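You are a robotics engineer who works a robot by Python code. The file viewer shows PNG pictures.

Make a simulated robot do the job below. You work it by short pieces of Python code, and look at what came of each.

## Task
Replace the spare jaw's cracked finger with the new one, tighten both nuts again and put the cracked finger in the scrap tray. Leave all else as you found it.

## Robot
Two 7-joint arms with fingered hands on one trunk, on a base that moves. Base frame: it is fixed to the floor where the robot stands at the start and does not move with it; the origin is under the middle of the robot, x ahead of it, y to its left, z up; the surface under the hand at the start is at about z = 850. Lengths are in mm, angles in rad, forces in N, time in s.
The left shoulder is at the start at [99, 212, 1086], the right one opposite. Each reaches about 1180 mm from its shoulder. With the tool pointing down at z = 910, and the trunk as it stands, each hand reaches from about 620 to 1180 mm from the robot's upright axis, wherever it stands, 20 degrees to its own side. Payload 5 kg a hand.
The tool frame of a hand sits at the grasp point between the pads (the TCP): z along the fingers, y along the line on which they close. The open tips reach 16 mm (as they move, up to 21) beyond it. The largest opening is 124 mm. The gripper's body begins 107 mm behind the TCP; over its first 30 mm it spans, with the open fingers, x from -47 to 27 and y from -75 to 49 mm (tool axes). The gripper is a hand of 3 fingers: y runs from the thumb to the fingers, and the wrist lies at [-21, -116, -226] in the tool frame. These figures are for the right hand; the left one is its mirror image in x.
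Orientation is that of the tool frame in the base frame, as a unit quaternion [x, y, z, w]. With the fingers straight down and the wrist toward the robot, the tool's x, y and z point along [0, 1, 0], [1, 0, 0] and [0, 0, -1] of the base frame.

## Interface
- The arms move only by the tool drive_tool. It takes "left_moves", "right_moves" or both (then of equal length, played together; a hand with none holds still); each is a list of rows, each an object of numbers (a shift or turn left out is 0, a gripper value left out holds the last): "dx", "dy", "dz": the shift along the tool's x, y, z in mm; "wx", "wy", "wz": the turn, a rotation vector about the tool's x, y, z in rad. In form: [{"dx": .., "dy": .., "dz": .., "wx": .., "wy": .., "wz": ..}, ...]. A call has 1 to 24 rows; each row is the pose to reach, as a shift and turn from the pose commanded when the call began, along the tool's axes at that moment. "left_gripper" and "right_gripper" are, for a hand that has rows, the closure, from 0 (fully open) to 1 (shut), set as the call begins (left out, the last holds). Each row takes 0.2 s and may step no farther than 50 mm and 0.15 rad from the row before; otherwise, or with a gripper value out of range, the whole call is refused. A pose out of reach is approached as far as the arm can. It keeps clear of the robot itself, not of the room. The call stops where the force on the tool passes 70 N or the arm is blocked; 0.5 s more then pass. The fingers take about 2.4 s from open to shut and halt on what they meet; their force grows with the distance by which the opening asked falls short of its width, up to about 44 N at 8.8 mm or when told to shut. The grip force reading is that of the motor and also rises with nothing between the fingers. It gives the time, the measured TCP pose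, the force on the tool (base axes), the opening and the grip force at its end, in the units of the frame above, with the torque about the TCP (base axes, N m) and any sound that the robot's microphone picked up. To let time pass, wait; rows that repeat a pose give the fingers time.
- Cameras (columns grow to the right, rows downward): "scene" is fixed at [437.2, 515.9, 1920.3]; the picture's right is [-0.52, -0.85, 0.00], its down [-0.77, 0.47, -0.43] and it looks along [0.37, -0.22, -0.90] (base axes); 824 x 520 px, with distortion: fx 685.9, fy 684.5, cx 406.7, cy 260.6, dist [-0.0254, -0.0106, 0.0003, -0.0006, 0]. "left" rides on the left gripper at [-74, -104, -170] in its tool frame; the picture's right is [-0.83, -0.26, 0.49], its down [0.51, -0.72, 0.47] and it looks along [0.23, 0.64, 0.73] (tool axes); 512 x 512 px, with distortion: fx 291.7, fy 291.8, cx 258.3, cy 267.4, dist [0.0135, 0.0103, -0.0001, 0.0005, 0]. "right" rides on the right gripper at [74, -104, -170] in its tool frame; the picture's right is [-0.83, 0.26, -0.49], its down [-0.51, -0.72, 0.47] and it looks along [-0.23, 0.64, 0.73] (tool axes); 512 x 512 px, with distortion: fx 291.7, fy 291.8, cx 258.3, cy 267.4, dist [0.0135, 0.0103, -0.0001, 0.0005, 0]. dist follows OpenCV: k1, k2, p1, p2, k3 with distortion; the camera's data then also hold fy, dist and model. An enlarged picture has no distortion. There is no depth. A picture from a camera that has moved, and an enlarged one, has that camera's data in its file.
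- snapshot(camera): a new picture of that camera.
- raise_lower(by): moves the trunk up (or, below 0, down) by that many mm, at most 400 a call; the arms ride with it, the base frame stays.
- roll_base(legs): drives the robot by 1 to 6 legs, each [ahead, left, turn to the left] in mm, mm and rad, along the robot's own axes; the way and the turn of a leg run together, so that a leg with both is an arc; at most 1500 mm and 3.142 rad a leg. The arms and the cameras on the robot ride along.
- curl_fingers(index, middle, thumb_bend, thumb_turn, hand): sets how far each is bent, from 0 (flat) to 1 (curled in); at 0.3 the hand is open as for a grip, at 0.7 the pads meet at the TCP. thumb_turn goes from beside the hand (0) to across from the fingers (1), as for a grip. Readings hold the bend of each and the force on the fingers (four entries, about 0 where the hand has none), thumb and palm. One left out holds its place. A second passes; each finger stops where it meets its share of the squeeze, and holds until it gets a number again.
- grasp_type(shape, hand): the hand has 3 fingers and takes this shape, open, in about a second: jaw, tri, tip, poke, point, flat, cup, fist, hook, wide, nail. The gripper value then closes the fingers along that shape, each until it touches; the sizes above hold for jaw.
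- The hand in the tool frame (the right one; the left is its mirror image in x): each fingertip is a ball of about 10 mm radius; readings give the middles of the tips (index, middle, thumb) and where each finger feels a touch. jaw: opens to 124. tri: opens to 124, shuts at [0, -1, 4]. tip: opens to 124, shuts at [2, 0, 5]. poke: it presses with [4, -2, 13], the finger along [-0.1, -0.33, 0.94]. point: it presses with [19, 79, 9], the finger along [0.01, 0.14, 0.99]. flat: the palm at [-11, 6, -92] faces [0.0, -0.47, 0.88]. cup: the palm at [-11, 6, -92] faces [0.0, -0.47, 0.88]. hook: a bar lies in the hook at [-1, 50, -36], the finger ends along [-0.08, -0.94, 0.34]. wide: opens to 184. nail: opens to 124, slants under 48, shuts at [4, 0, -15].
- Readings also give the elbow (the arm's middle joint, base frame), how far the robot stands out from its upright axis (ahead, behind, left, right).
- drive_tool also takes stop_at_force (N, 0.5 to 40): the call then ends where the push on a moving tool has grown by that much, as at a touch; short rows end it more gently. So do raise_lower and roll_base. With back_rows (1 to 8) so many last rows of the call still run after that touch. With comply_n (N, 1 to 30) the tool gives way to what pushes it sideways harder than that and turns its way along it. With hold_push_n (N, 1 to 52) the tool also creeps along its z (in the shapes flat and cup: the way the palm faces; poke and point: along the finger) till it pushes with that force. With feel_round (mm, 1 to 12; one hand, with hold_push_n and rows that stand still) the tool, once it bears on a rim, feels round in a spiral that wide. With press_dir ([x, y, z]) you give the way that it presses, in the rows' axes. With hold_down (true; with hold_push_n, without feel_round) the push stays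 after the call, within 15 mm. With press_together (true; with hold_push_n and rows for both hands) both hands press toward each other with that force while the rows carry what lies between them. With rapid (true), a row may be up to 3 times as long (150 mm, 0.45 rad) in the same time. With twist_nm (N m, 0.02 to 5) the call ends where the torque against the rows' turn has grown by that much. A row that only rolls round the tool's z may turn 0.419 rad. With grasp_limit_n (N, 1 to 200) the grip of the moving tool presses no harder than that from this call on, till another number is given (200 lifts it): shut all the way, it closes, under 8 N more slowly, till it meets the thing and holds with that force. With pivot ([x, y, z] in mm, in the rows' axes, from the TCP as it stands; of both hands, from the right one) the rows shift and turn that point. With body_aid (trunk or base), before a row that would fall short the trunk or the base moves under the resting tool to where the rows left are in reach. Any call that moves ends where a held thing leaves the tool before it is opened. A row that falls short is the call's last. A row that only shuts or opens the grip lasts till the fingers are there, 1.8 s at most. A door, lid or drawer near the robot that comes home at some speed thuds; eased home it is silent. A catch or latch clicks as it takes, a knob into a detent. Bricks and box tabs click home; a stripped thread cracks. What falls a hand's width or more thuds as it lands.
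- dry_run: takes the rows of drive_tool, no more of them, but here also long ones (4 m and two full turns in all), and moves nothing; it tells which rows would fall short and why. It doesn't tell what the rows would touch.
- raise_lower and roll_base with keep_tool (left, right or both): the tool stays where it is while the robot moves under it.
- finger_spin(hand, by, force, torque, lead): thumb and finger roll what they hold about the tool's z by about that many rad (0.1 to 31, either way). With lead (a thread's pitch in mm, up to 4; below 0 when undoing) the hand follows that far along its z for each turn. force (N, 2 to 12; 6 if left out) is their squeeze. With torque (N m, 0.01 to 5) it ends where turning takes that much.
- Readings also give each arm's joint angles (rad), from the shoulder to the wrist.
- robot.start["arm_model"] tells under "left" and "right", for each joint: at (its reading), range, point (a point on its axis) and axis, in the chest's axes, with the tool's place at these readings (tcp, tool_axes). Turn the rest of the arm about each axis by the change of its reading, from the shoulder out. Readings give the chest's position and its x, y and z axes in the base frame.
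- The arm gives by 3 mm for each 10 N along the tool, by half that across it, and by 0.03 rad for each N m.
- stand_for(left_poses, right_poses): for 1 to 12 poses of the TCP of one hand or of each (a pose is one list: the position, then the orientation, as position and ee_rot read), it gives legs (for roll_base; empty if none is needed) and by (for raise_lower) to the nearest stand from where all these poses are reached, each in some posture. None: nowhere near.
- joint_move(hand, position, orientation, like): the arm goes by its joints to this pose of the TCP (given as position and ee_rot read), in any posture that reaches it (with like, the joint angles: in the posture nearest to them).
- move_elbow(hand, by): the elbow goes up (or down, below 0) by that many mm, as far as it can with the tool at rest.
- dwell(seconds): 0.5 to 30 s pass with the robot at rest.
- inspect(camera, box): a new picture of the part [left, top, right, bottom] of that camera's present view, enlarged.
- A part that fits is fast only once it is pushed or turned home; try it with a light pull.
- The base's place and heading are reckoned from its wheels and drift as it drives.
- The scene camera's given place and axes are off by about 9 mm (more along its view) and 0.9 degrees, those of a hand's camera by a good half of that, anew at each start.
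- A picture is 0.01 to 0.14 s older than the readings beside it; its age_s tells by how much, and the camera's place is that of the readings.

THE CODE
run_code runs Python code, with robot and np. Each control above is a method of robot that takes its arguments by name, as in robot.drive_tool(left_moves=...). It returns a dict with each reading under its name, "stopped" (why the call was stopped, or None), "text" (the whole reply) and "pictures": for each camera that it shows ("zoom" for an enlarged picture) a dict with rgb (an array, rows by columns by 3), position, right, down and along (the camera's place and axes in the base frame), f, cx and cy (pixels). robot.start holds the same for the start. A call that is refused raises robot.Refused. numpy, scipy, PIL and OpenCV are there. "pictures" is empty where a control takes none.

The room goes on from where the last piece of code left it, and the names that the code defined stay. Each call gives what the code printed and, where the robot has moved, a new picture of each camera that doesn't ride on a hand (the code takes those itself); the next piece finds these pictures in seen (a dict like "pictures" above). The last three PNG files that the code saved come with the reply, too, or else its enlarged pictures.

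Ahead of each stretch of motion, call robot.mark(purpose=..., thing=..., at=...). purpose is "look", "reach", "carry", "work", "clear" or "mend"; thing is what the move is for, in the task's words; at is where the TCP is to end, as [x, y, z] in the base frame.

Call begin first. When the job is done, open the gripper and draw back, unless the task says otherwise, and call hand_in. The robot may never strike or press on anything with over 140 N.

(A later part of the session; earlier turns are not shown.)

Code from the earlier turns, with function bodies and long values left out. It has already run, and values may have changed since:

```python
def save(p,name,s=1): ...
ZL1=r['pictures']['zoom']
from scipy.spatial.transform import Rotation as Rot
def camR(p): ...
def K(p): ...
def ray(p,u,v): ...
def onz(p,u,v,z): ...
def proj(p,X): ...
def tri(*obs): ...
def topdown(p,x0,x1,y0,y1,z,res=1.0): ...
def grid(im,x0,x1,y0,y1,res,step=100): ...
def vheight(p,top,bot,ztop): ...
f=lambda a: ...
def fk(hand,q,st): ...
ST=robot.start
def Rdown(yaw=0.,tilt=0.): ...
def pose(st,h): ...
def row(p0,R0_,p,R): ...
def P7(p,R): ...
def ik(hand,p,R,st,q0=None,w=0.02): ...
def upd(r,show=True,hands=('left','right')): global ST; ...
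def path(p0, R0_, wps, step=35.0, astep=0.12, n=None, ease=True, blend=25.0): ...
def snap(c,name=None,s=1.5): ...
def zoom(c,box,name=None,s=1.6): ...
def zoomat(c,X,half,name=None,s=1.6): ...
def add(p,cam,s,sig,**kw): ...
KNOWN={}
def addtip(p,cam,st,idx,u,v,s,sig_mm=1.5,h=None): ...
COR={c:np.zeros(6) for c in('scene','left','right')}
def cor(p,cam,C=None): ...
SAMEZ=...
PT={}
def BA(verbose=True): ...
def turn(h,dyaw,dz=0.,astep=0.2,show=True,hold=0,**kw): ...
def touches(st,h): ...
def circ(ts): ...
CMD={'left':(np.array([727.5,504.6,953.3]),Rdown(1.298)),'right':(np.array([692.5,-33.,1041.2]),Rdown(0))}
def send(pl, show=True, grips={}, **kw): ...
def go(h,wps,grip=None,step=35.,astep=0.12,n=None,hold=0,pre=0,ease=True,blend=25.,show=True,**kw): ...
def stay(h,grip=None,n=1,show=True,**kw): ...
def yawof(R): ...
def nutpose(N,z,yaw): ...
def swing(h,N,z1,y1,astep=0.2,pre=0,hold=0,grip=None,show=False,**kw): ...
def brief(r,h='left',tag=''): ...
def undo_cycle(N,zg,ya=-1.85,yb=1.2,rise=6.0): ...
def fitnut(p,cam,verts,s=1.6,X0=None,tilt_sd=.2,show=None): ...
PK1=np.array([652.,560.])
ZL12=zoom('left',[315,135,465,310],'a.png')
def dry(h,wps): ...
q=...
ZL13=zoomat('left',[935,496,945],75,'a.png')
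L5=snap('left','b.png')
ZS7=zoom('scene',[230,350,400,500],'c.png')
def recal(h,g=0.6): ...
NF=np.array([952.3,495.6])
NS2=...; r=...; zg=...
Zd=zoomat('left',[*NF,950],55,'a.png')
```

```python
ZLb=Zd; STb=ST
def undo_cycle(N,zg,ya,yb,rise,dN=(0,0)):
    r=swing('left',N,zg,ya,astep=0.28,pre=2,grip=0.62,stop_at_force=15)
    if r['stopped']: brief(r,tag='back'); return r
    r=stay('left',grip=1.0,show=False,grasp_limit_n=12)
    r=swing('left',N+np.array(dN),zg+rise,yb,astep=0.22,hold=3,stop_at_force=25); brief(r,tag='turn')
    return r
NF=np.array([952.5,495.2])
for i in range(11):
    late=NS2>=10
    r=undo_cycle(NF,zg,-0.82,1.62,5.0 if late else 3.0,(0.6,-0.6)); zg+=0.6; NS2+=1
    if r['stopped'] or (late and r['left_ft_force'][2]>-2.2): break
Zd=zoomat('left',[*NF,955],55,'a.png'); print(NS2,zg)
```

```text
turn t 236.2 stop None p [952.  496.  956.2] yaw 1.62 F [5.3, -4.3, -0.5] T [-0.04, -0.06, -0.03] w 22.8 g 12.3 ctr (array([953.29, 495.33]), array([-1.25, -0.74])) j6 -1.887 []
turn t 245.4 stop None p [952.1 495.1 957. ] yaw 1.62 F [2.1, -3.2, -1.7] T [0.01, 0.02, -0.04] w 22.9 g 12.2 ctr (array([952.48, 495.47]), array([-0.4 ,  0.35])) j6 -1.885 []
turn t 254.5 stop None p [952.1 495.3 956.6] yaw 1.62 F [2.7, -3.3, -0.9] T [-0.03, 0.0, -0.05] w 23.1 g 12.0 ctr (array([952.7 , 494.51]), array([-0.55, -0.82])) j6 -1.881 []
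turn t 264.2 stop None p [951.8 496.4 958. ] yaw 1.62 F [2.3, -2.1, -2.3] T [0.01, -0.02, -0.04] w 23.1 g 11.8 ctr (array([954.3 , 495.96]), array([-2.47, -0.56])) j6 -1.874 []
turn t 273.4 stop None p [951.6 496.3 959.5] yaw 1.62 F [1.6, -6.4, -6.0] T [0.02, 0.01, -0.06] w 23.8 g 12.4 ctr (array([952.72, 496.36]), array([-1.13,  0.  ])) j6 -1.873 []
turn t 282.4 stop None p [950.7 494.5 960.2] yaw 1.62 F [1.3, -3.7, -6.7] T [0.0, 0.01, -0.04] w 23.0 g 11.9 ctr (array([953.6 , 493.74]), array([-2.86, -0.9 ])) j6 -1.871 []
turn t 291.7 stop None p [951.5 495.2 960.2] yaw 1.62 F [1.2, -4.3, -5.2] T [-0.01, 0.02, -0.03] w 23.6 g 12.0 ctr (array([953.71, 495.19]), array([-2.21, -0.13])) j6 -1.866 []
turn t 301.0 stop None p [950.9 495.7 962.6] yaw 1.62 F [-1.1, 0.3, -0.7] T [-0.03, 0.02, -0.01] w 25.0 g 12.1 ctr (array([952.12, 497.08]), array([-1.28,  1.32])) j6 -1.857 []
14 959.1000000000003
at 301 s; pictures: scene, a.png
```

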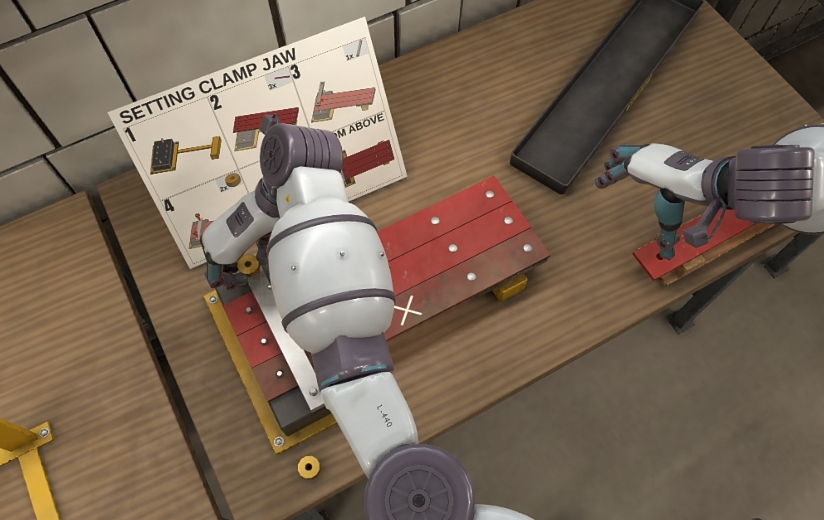

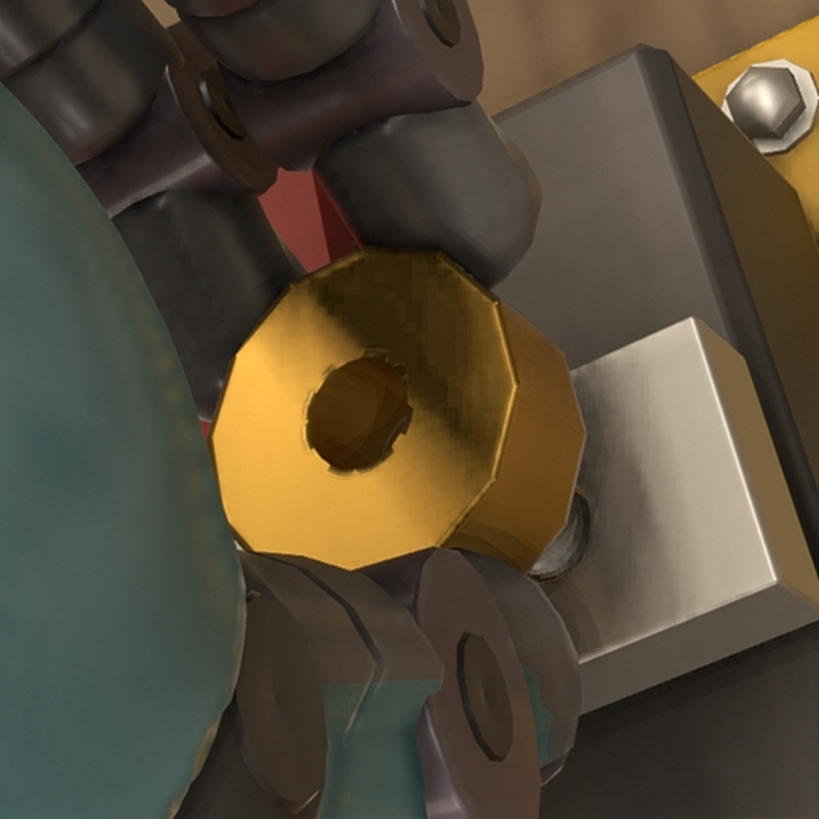

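```python
ZLc=Zd; STc=ST
PK2=np.array([652.,478.])
robot.mark(purpose='carry',thing='far nut',at=[652,478,869])
p,R=CMD['left']
r=go('left',[(p+[0,0,12],R)],n=2,stop_at_force=8,show=False); brief(r)
if not r['stopped']:
    r=go('left',[(p+[0,0,36],R),([668,480,990],Rdown(1.15)),(nutpose(PK2,886,1.1))],step=35,blend=30,show=False); brief(r)
    L6=snap('left','a.png'); ST9=ST
    ZS8=zoom('scene',[195,235,405,395],'b.png')
    r=go('left',[nutpose(PK2,862,1.1)],step=4,ease=False,stop_at_force=3,show=False); brief(r)
    Ze=zoomat('left',[*PK2,870],60,'c.png')
```

```text
t 302.0 stop None p [950.5 496.1 974.6] yaw 1.62 F [0.3, 0.1, -0.3] T [0.0, -0.01, 0.01] w 25.0 g 12.1 ctr (array([951.65, 496.93]), array([-1.18,  0.77])) j6 -1.868 []
 t 305.1 stop None p [649.8 480.8 886.5] yaw 1.10 F [0.0, -0.5, -0.3] T [0.04, -0.05, -0.03] w 23.3 g 11.8 ctr (array([653.46, 480.94]), array([-3.21,  1.77])) j6 -1.773 []
 t 306.8 stop stopped in row 6 (left hand): the force on the tool changed by as much as was asked; the commanded pose now lies on the row's line, as far along as the tool got p [651.2 479.9 869.1] yaw 1.10 F [0.5, 0.3, -0.8] T [0.0, 0.01, 0.0] w 23.4 g 11.7 ctr (array([654.88, 479.64]), array([-3.4 ,  1.42])) j6 -1.749 []
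at 307 s; pictures: scene, a.png, b.png, c.png
```

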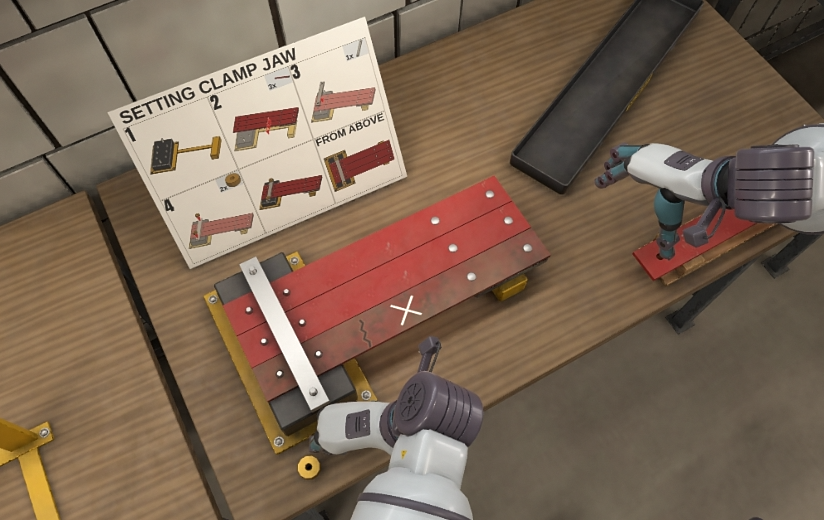

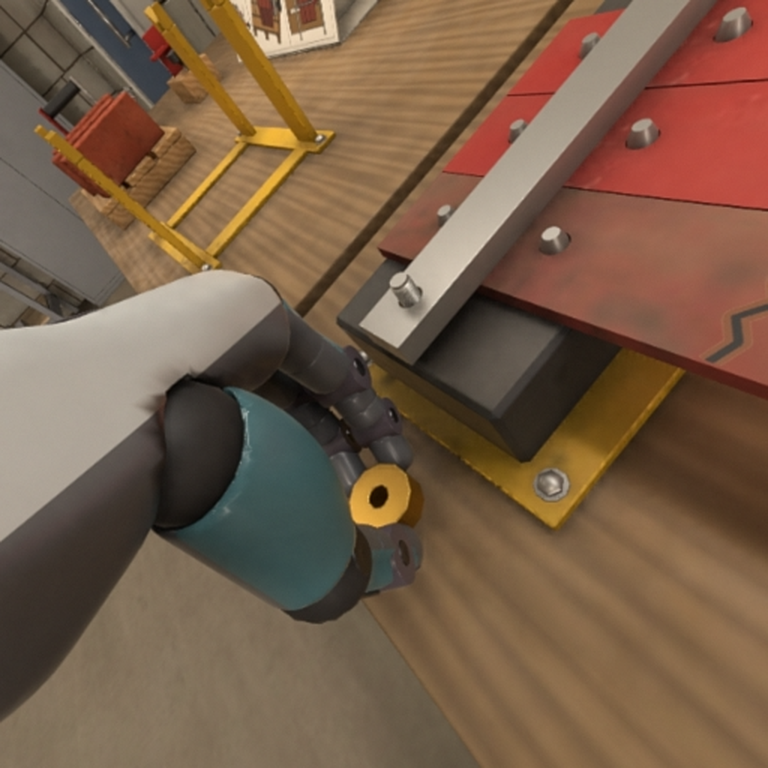

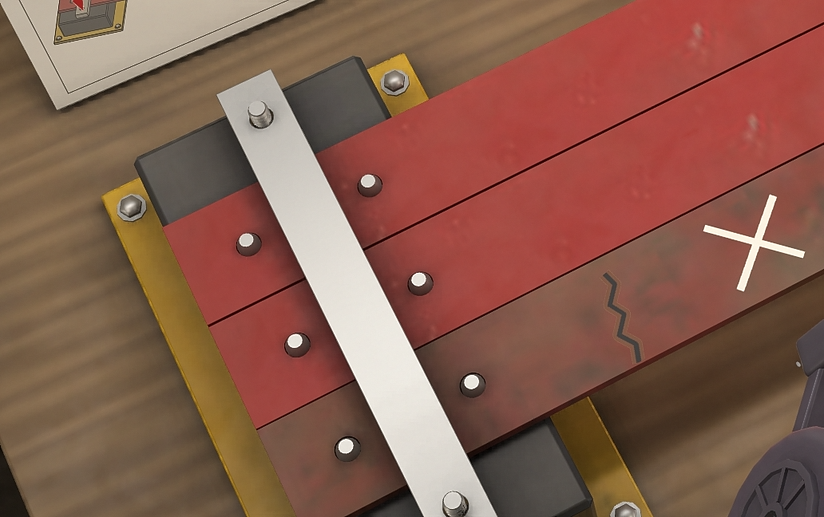

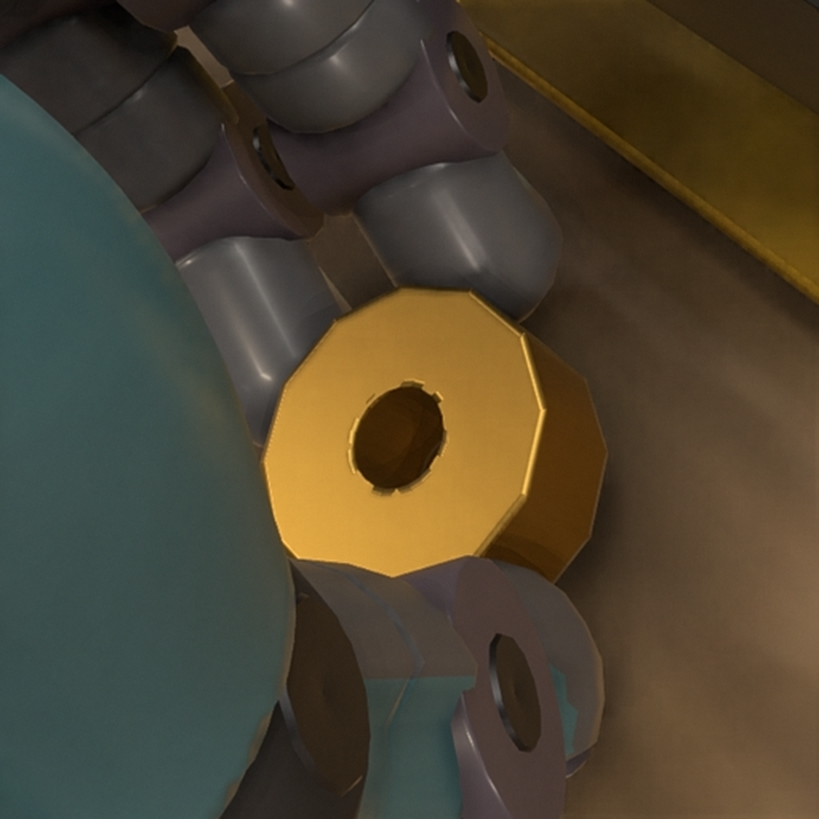

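```python
CMD['left']=nutpose(PK2,869.1,1.1); PK2m=np.array([653.5,479.7])
add(ZLb,'left',1.6,3,barFL=(660,304),barFR=(739,573),boltFL=(755,95))
add(ZLc,'left',1.6,3,barFL=(693,319),barFR=(776,581))
add(ZS8,'scene',1,1.5,barFL=(218,95),barFR=(270,71),studF=(257,107),studN=(454,499),pC2=(471.5,381.5),pC1=(346.5,445.5))
add(L6,'left',1.5,1.2,studN=(399.5,279.5),pC2=(550.5,233.5),pB2=(642.5,125.5),pA2=(736,13),boltNR=(552,485),barNL=(360,324),barNR=(398,349),cC=(379,248))
SAMEZ[-1]+=['barFL','barFR']; SAMEZ.append(['studN','studF'])
KNOWN['studF']=(np.array([952.5,495.5,941.5]),np.array([1,1,5.]))
BA(False)
for k in('nutF','nutN','studN','studF','barNR','barNL','barFR','barFL','cC','pC1','pC2','pB1','pB2','pA1','pA2','cross','tC','tA','nw1','nw2'): print(k,PT[k])
bn=(PT['barNR']+PT['barNL'])/2; bf=(PT['barFR']+PT['barFL'])/2; bc=(bn+bf)/2; bu=(bf-bn)/np.linalg.norm(bf-bn); byaw=np.arctan2(bu[1],bu[0]); print(bc,byaw,np.linalg.norm(bf-bn))
BG=bc-26*bu; BYAW=byaw+np.pi/2
print(BG,dry('left',[([652,478,975],Rdown(1.2)),([BG[0],BG[1],975],Rdown(BYAW)),([BG[0],BG[1],931],Rdown(BYAW)),([BG[0],BG[1],975],Rdown(BYAW)),([660,300,975],Rdown(0)),([660,300,866],Rdown(0))]))
robot.mark(purpose='clear',thing='far nut',at=[652,478,900])
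r=go('left',[nutpose(PK2,905,1.1)],grip=0.61,pre=3,step=20,show=False); brief(r)
robot.mark(purpose='reach',thing='clamp bar',at=[float(BG[0]),float(BG[1]),932])
r=go('left',[([660,480,980],Rdown(1.2)),([BG[0]-10,BG[1],985],Rdown(BYAW)),([BG[0],BG[1]+0.5,958],Rdown(BYAW))],grip=0.65,step=35,blend=30); 
ZL14=zoomat('left',[BG[0]+15,BG[1],925],90,'a.png'); L7=snap('left','b.png'); ST10=ST
```

```text
nutF [951.89 496.07 953.43]
nutN [728.38 502.68 953.52]
studN [729.45 503.07 942.62]
studF [952.89 495.64 942.64]
barNR [706.27 489.49 930.93]
barNL [707.44 518.64 930.95]
barFR [974.32 480.68 930.89]
barFL [975.42 509.76 930.95]
cC [756.31 568.88 916.77]
pC1 [783.58 534.13 923.35]
pC2 [781.01 469.38 923.47]
pB1 [842.3  532.15 923.44]
pB2 [839.97 467.46 923.39]
pA1 [901.11 530.19 923.44]
pA2 [898.93 465.52 923.47]
cross [775.26 315.96 916.79]
tC [738.57  63.41 916.76]
tA [913.04  57.31 916.75]
nw1 [678.11 -69.29 896.39]
nw2 [620.62 -67.07 896.33]
[840.86 499.64 930.93] -0.032989605218153695 268.16193774465563
[814.88 500.5  930.93] every row is in reach
left fingertips at the last pose, as now bent (base frame): [[680.0, 288.0, 860.0], [679.0, 313.0, 860.0], [635.0, 300.0, 862.0]]
 t 309.6 stop None p [648.9 480.2 904.6] yaw 1.10 F [-0.5, -0.6, 1.1] T [-0.01, -0.02, 0.03] w 46.0 g 0.2 ctr None j6 -1.794 []
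t 312.1 stopped None
  left p [812.6, 501.3, 957.3] q [0.015, 1.0, 0.001, -0.002] F [0.2, 0.3, 0.2] T [0.03, 0.02, 0.0] w 42.5 g 0.0
    tips [[-12.6, 31.1, 4.9], [11.7, 31.4, 5.2], [-0.1, -31.9, 4.4]] ff [0.1, 0.0, 0.0, 0.0, 0.0, 0.0] j [2.161, 0.958, -1.419, 1.508, 0.942, -1.991, 1.909]
  > left joints allow a turn about the tool's z of: [4.189, -1.396]
  > stops so far: 1, the hardest at 77 N
at 312 s; pictures: scene, a.png, b.png
```

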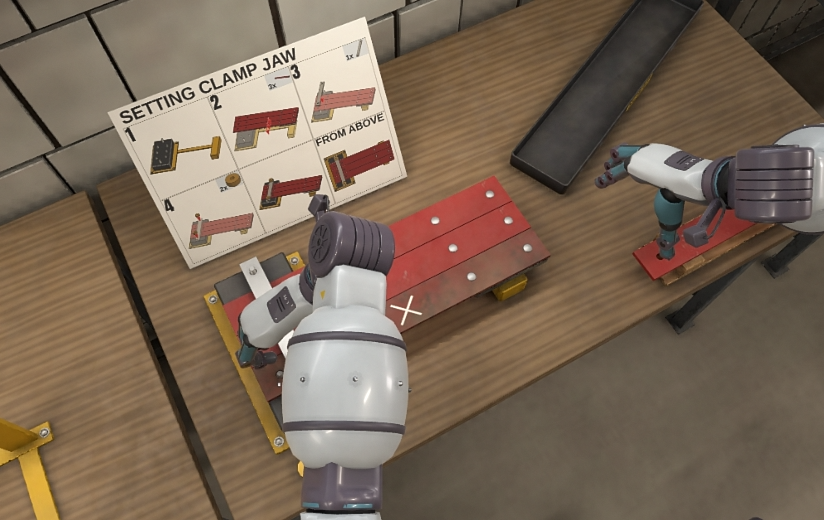

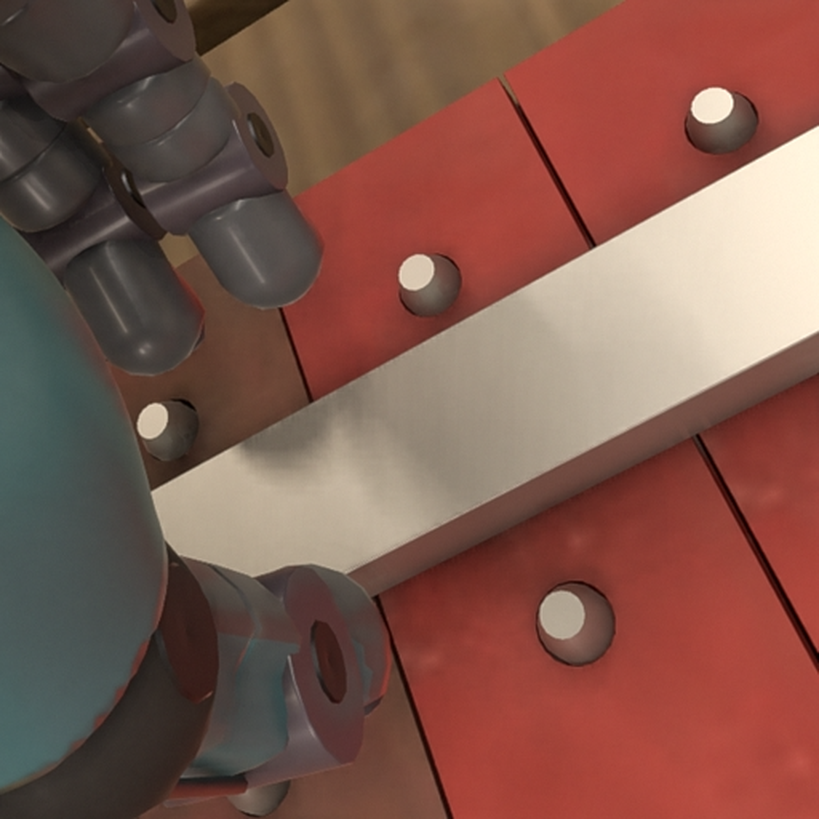

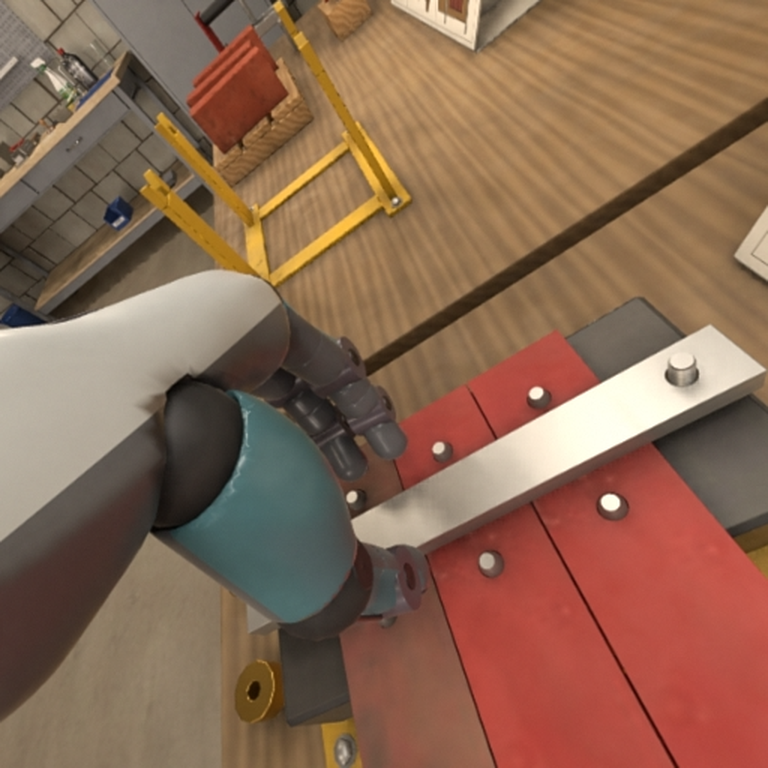

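```python
r=upd(robot.move_elbow(hand='left',by=70),hands=('left',)); print(r['left_elbow'])
p,R=pose(ST,'left')
r=go('left',[([BG[0]+0.5,BG[1]+0.3,933],Rdown(BYAW))],step=8,stop_at_force=5)
ZL15=zoomat('left',[BG[0]+15,BG[1],925],70,'a.png')
```

```text
t 313.1 stopped None
  left p [812.7, 501.2, 957.3] q [0.015, 1.0, 0.002, -0.001] F [0.7, 0.6, 0.8] T [0.0, 0.0, -0.03] w 42.5 g 0.1
    tips [[-12.6, 31.1, 4.9], [11.7, 31.4, 5.2], [-0.1, -31.9, 4.4]] ff [0.0, 0.0, 0.0, 0.0, 0.0, 0.0] j [2.161, 0.96, -1.419, 1.51, 0.942, -1.991, 1.911]
  > stops so far: 1, the hardest at 77 N
[395.6, 583.6, 1120.9]
t 314.6 stopped None
  left p [813.3, 502.9, 934.6] q [0.015, 1.0, 0.001, -0.001] F [-0.2, 0.5, 3.1] T [-0.09, -0.04, 0.03] w 42.5 g 0.0
    tips [[-12.6, 31.1, 4.9], [11.7, 31.4, 5.2], [-0.1, -31.9, 4.4]] ff [0.4, 0.1, 0.0, 0.1, 2.4, 0.0] j [2.166, 0.965, -1.484, 1.51, 0.965, -1.941, 1.943]
  > left_touch: [[-17.9, 32.0, 15.3], -, [-5.1, -36.9, 15.8]]
  > left joints allow a turn about the tool's z of: [4.363, -1.396]
  > stops so far: 1, the hardest at 77 N
at 315 s; pictures: scene, a.png
```

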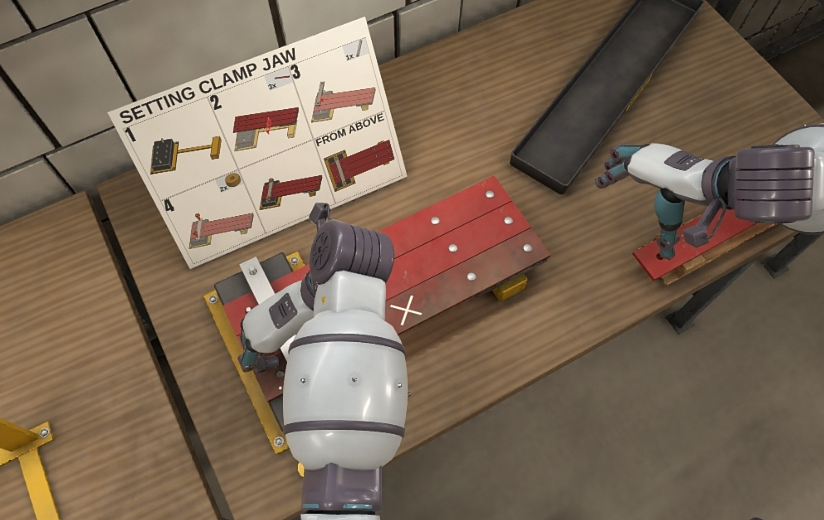

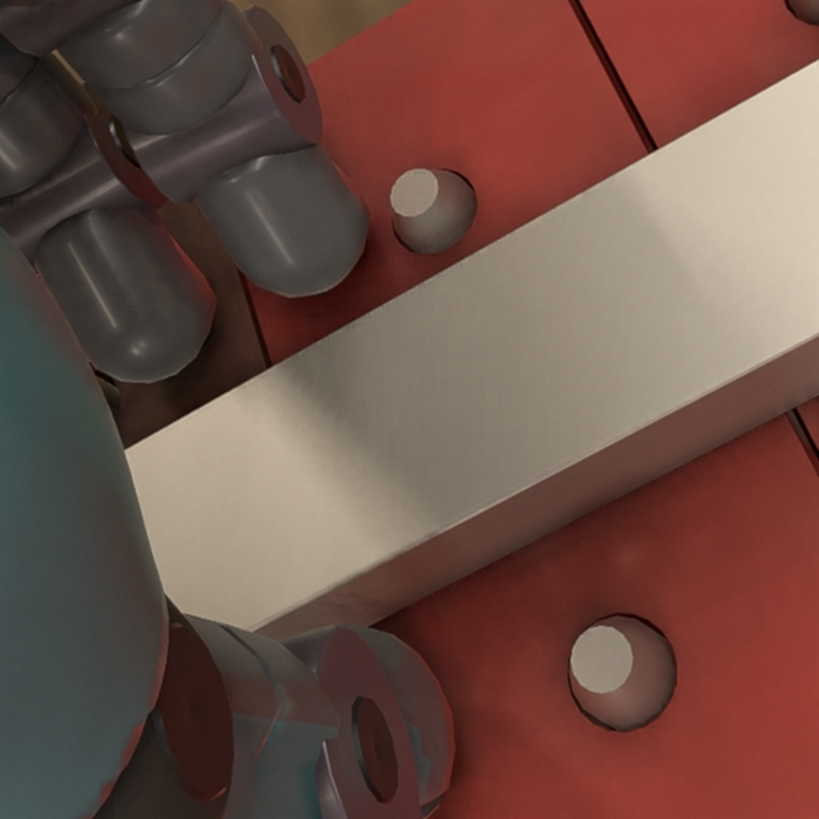

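```python
KNOWN['cAB']=(np.array([873,564.4,918.7]),np.array([50,50,.5]))
p,R=CMD['left']
r=go('left',[(p+[0,-1.2,0.8],R)],grip=1.0,n=1,hold=3,grasp_limit_n=36)
ZL16=zoom('left',[230,200,512,420],'a.png'); ST11=ST
robot.mark(purpose='carry',thing='clamp bar',at=[660,320,866])
p,R=CMD['left']
r=go('left',[(p+[0,0,7],R)],n=3,ease=False,hold=2,stop_at_force=20)
ZL17=zoom('left',[230,200,512,420],'b.png')
```

```text
t 315.9 stopped None
  left p [812.2, 501.3, 934.2] q [0.015, 1.0, 0.002, -0.001] F [0.1, 0.9, 1.2] T [0.06, -0.01, 0.08] w 25.6 g 35.8
    tips [[-12.6, 21.1, 4.4], [12.6, 20.6, 3.9], [0.2, -23.1, 2.8]] ff [16.3, 9.6, 0.0, 0.0, 24.6, 0.0] j [2.166, 0.963, -1.484, 1.513, 0.963, -1.944, 1.948]
  > left_touch: [[-12.9, 15.0, 6.6], [12.1, 14.2, 4.0], [-0.4, -16.7, 4.9]]
  > left joints allow a turn about the tool's z of: [4.363, -1.396]
  > stops so far: 1, the hardest at 77 N
t 317.0 stopped None
  left p [812.8, 500.1, 938.2] q [0.015, 1.0, 0.001, -0.003] F [-0.3, -0.1, -7.2] T [-0.01, 0.05, 0.05] w 22.5 g 36.2
    tips [[-12.6, 21.1, 4.4], [12.6, 20.6, 3.9], [0.2, -23.1, 2.8]] ff [16.9, 14.9, 0.0, 0.0, 31.6, 0.0] j [2.169, 0.962, -1.478, 1.511, 0.965, -1.953, 1.943]
  > left_touch: [[-12.8, 14.8, 5.5], [11.6, 13.6, 4.1], [-0.4, -16.0, 2.4]]
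  > left joints allow a turn about the tool's z of: [4.363, -1.396]
  > stops so far: 1, the hardest at 77 N
at 317 s; pictures: scene, a.png, b.png
```

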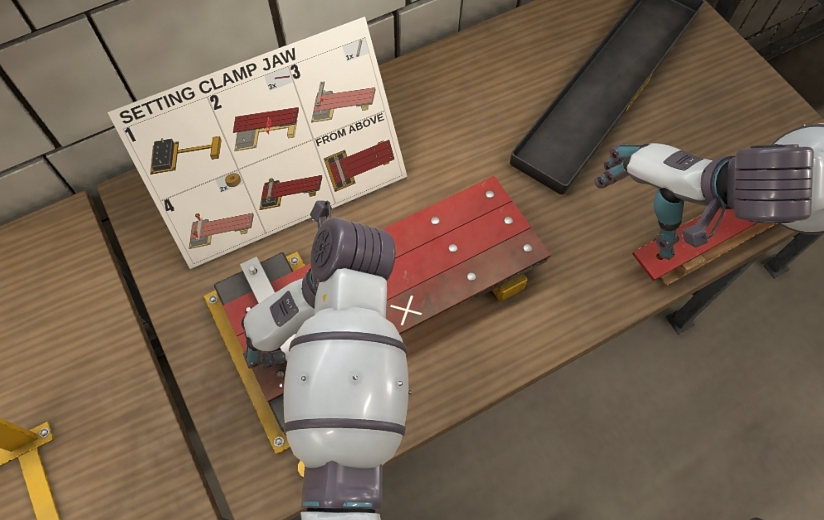

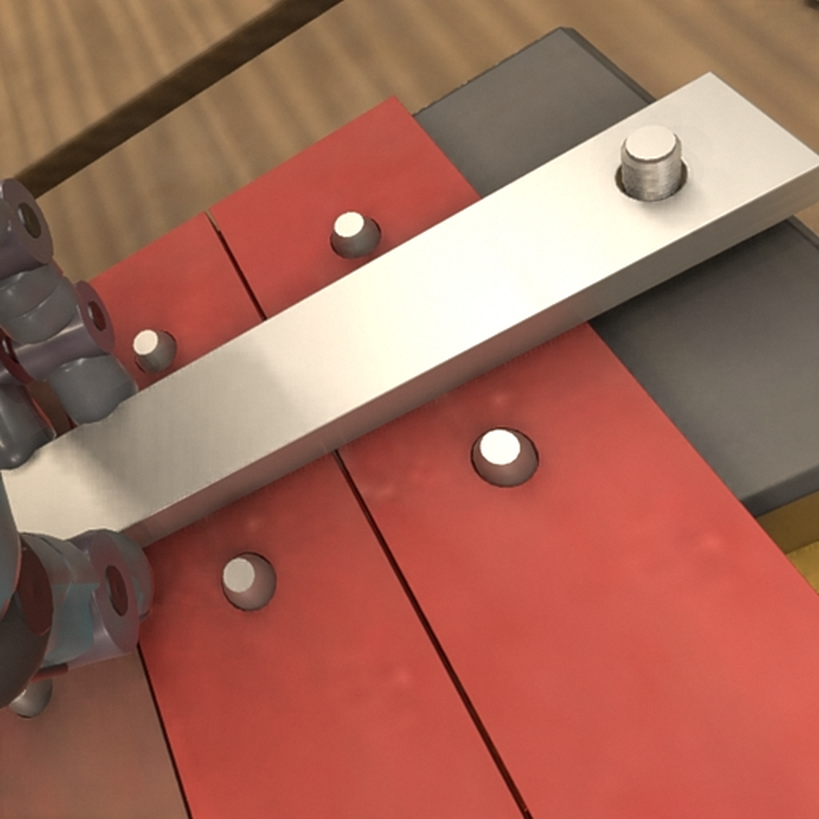

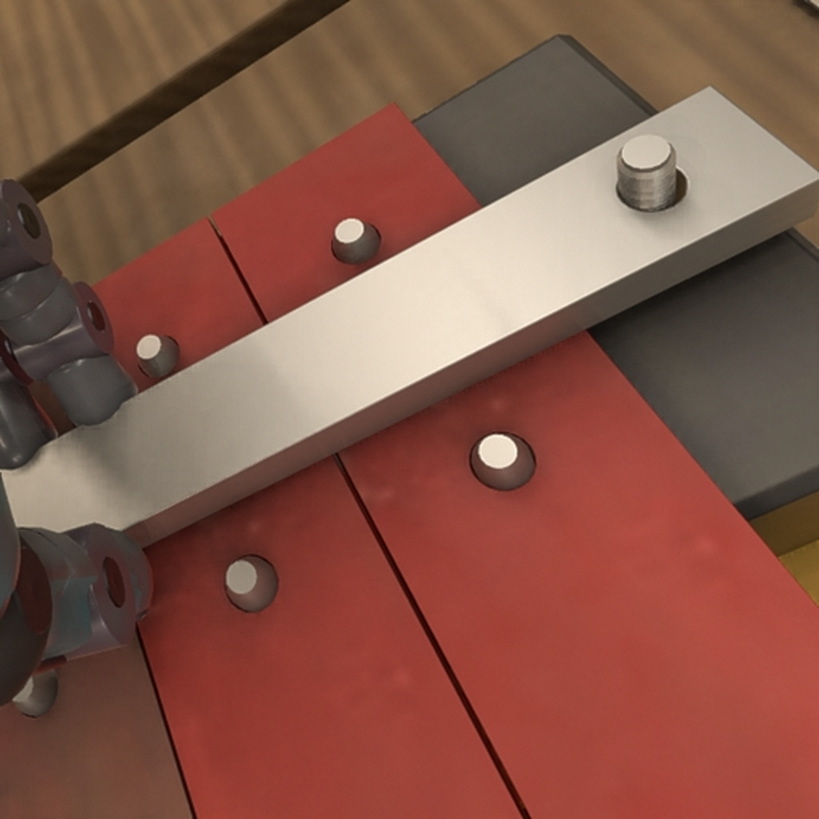

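```python
def Rw(v): return Rot.from_rotvec(v).as_matrix()
p,R=CMD['left']
r=go('left',[(p+[0,0,1],Rw([0,-0.07,0])@R)],n=3,ease=False,hold=3,grip=1.0,grasp_limit_n=200,stop_at_force=20)
ZL18=zoom('left',[230,200,512,420],'a.png')
print(r['left_bend'])
```

```text
t 318.4 stopped None
  left p [813.9, 500.7, 938.0] q [0.016, 0.999, 0.001, 0.029] F [0.3, -0.5, -7.7] T [0.04, 0.19, 0.02] w 20.7 g 43.8
    tips [[-12.6, 21.1, 4.4], [12.6, 20.6, 3.9], [0.2, -23.1, 2.8]] ff [20.0, 20.0, 0.0, 0.0, 40.1, 0.0] j [2.159, 0.988, -1.464, 1.557, 0.946, -1.923, 1.986]
  > left_touch: [[-13.7, 13.5, 5.3], [12.4, 14.3, 4.5], [0.2, -15.9, 2.6]]
  > left joints allow a turn about the tool's z of: [4.538, -1.222]
  > stops so far: 1, the hardest at 77 N
[0.62, 0.63, 0.61, 1.0]
at 318 s; pictures: scene, a.png
```

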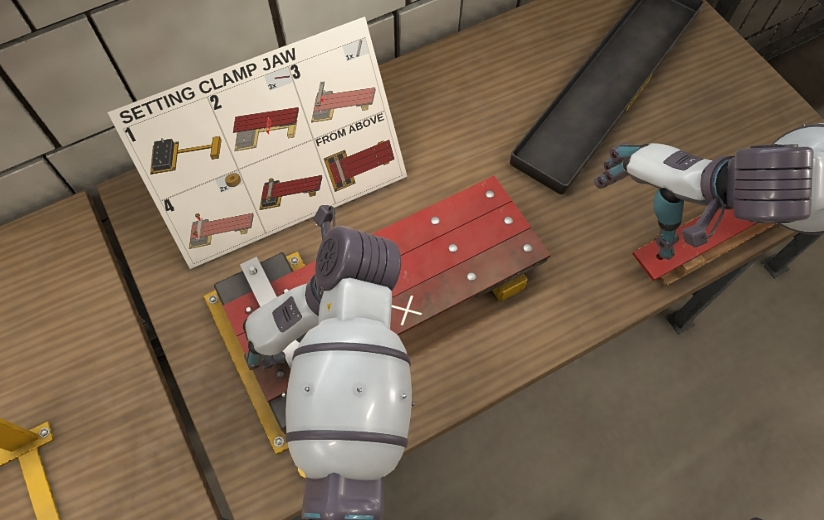

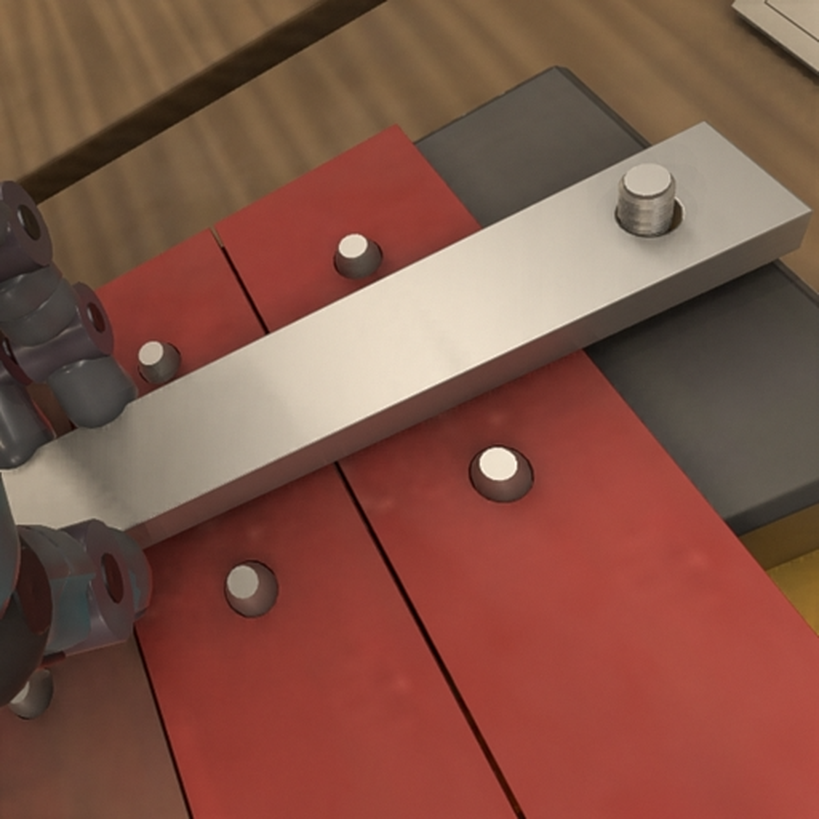

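```python
p,R=CMD['left']
r=go('left',[(p+[-0.5,0,3],Rw([0,-0.06,0])@R)],n=3,ease=False,hold=3,stop_at_force=15)
ZL19=zoom('left',[230,200,512,420],'a.png')
ZS9=zoom('scene',[215,245,315,320],'b.png')
```

```text
t 319.8 stopped None
  left p [813.2, 500.1, 941.0] q [0.015, 0.998, 0.002, 0.061] F [-0.4, -0.2, -7.9] T [0.03, 0.21, -0.01] w 20.5 g 44.1
    tips [[-12.6, 21.1, 4.4], [12.6, 20.6, 3.9], [0.2, -23.1, 2.8]] ff [20.0, 19.8, 0.0, 0.1, 39.7, 0.1] j [2.147, 1.014, -1.452, 1.606, 0.923, -1.892, 2.032]
  > left_touch: [[-13.3, 14.3, 5.4], [10.9, 14.4, 3.8], [0.7, -15.8, 2.2]]
  > left joints allow a turn about the tool's z of: [4.712, -1.222]
  > stops so far: 1, the hardest at 77 N
at 320 s; pictures: scene, a.png, b.png
```

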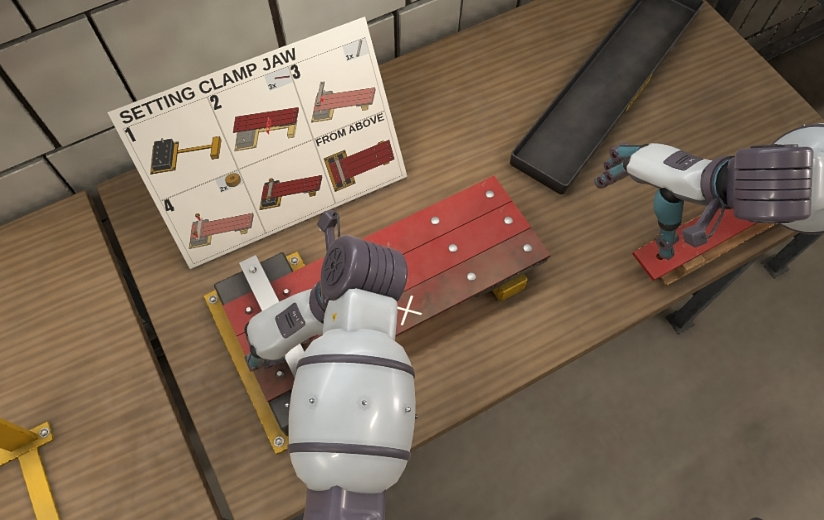

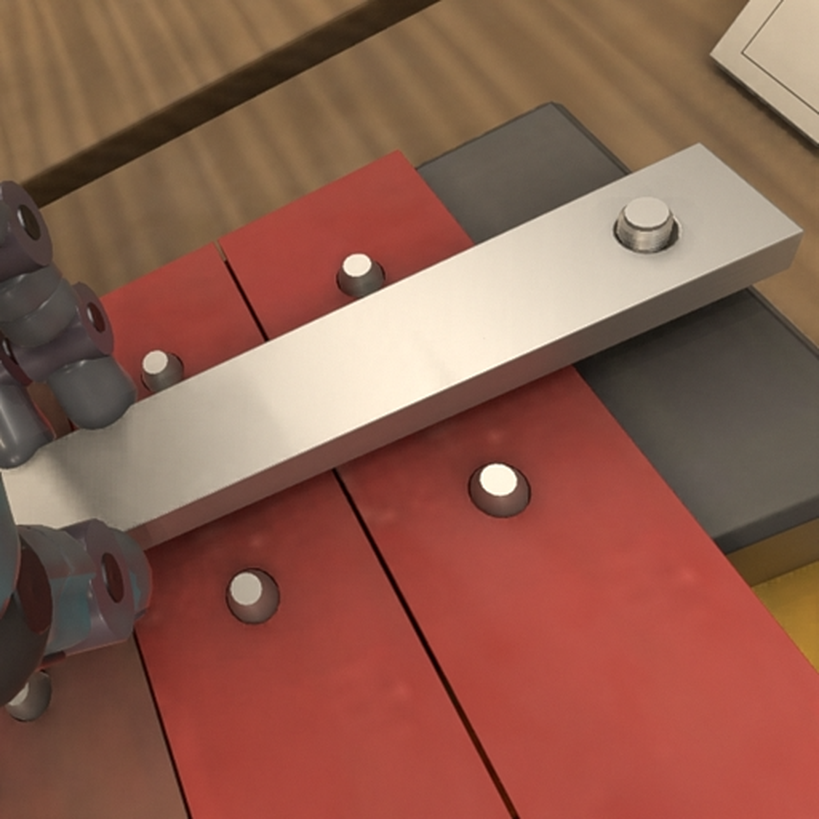

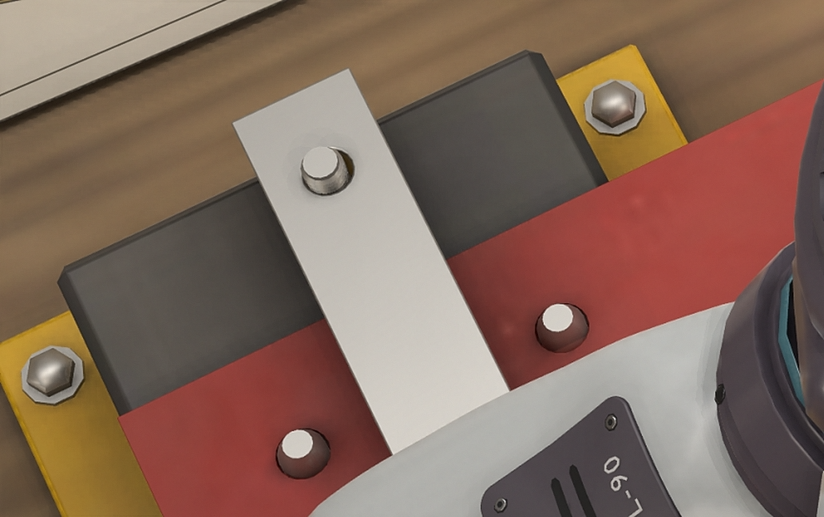

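```python
p,R=CMD['left']
r=go('left',[(p+[0,0,32],Rw([0,-0.015,0])@R)],n=6,stop_at_force=10)
ZL20=zoom('left',[230,200,512,420],'a.png')
```

```text
t 321.9 stopped stopped in row 6 (left hand): the force on the tool changed by as much as was asked; the commanded pose now lies on the row's line, as far along as the tool got
  left p [813.9, 502.5, 973.1] q [0.015, 0.997, 0.001, 0.072] F [0.0, 0.2, 0.3] T [0.01, 0.04, 0.0] w 5.1 g 43.9
    tips [[-14.4, 7.2, 3.3], [13.2, 3.1, -0.4], [-2.6, -0.7, -3.1]] ff [0.0, 0.0, 0.0, 0.0, 0.1, 0.0] j [2.18, 1.018, -1.436, 1.607, 0.927, -1.913, 2.018]
  > left joints allow a turn about the tool's z of: [4.712, -1.222]
  > stops so far: 1, the hardest at 77 N
  > stopped in row 6 (left hand): the force on the tool changed by as much as was asked; the commanded pose now lies on the row's line, as far along as the tool got
at 322 s; pictures: scene, a.png
```

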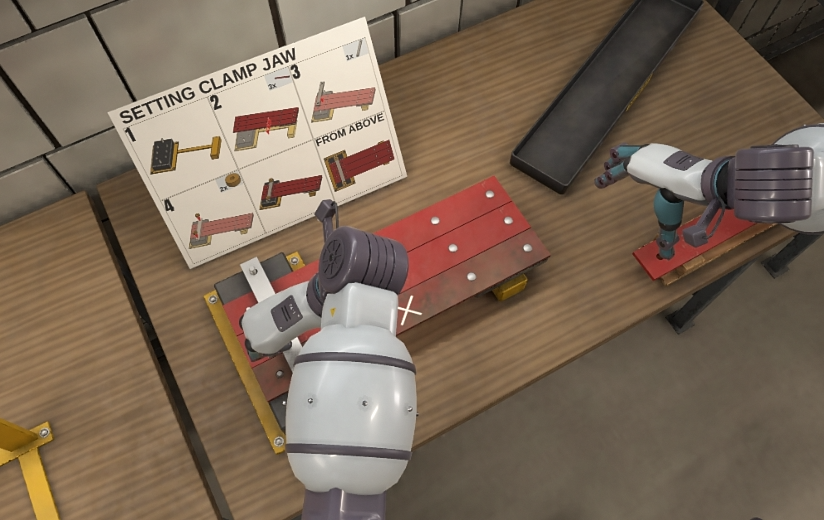

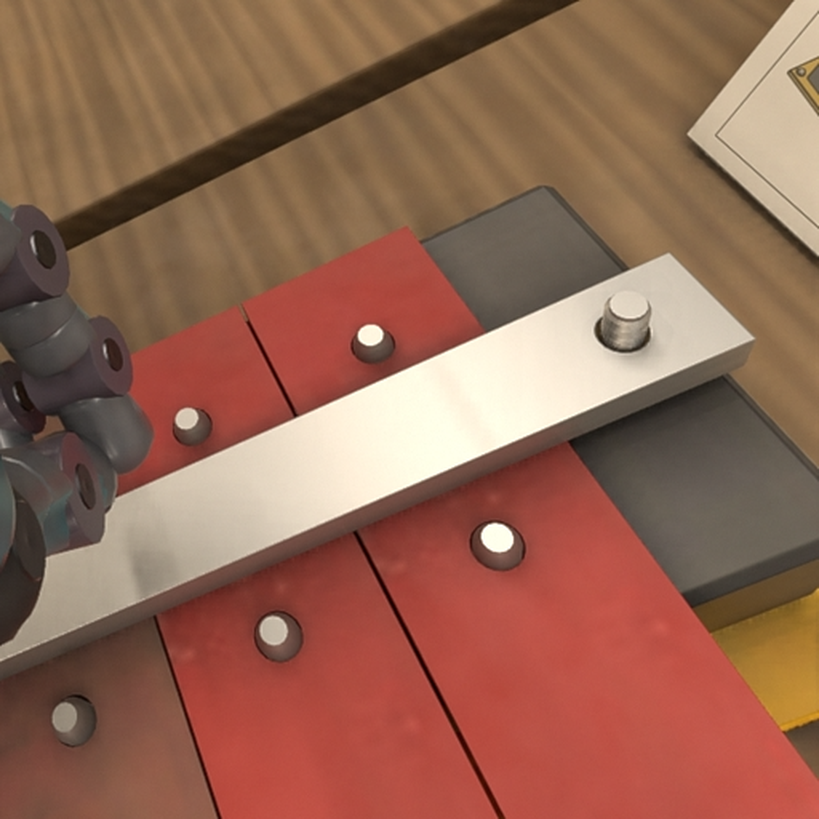

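```python
CMD['left']=(np.array([812.9,501.0,973.1]),Rw([0,-0.145,0])@Rdown(BYAW))
bu=np.array([np.cos(byaw),np.sin(byaw),0]); bv=np.array([-bu[1],bu[0],0]); PB=(PT['pB1']+PT['pB2'])/2
G2=PB-6.7*bu+1.3*bv; RG2=Rdown(BYAW-0.21)
robot.mark(purpose='mend',thing='clamp bar',at=[float(G2[0]),float(G2[1]),934])
r=go('left',[([G2[0],G2[1],965],RG2),([G2[0],G2[1],947],RG2)],grip=0.71,step=10,astep=0.06,blend=8)
def tipsuv(h='left'):
    p,R=pose(ST,h)
    for t in ST[h+'_fingertips']:
        w=p+R@np.array(t); print('  tip u,v,z',round((w-PB)@bu,1),round((w-PB)@bv,1),round(w[2],1))
tipsuv()
ZL21=zoomat('left',[*PB[:2],925],65,'a.png'); ST12=ST
```

```text
t 324.1 stopped None
  left p [835.5, 500.6, 948.9] q [0.122, 0.992, 0.002, -0.001] F [0.6, -0.7, 0.0] T [0.02, -0.03, 0.01] w 15.2 g 0.1
    tips [[-12.2, 6.9, 0.1], [13.7, 0.0, -6.1], [-1.2, 13.9, -10.0]] ff [0.1, 0.0, 0.0, 0.0, 0.0, 0.0] j [2.169, 0.972, -1.459, 1.51, 0.92, -1.838, 1.738]
  > left joints allow a turn about the tool's z of: [3.316, -1.745]
  > stops so far: 1, the hardest at 77 N
  tip u,v,z 7.7 4.8 948.8
  tip u,v,z -19.0 3.5 955.0
  tip u,v,z -1.5 13.9 958.9
at 325 s; pictures: scene, a.png
```

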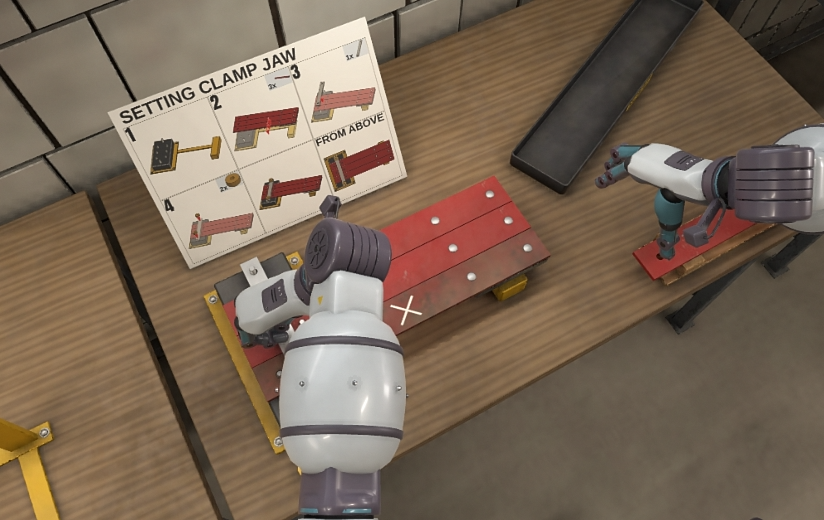

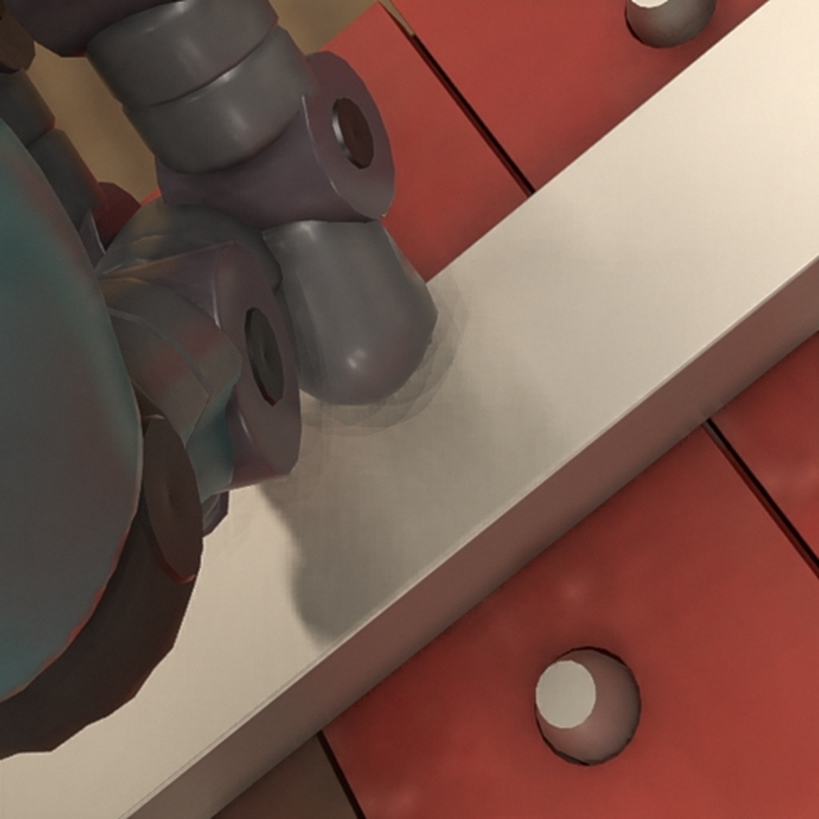

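```python
print(ST['left_bend'])
r=go('left',[([G2[0],G2[1],960],RG2)],grip=0.5,n=1,hold=5,stop_at_force=15)
print(r['left_bend']); tipsuv()
```

```text
[0.72, 0.74, 0.79, 1.0]
t 328.8 stopped None
  left p [834.7, 501.1, 962.3] q [0.122, 0.992, 0.002, -0.001] F [-0.2, -0.3, 0.1] T [-0.01, 0.0, 0.0] w 60.8 g 0.1
    tips [[-12.6, 41.8, 4.6], [11.8, 39.8, 4.8], [-0.1, -41.5, 2.7]] ff [0.0, 0.0, 0.0, 0.0, 0.0, 0.0] j [2.197, 0.97, -1.471, 1.506, 0.932, -1.847, 1.731]
  > left joints allow a turn about the tool's z of: [3.316, -1.571]
  > stops so far: 1, the hardest at 77 N
[0.5, 0.5, 0.5, 1.0]
  tip u,v,z 14.6 39.3 957.8
  tip u,v,z -9.7 42.5 957.7
  tip u,v,z -15.1 -39.5 959.4
at 329 s; pictures: scene
```

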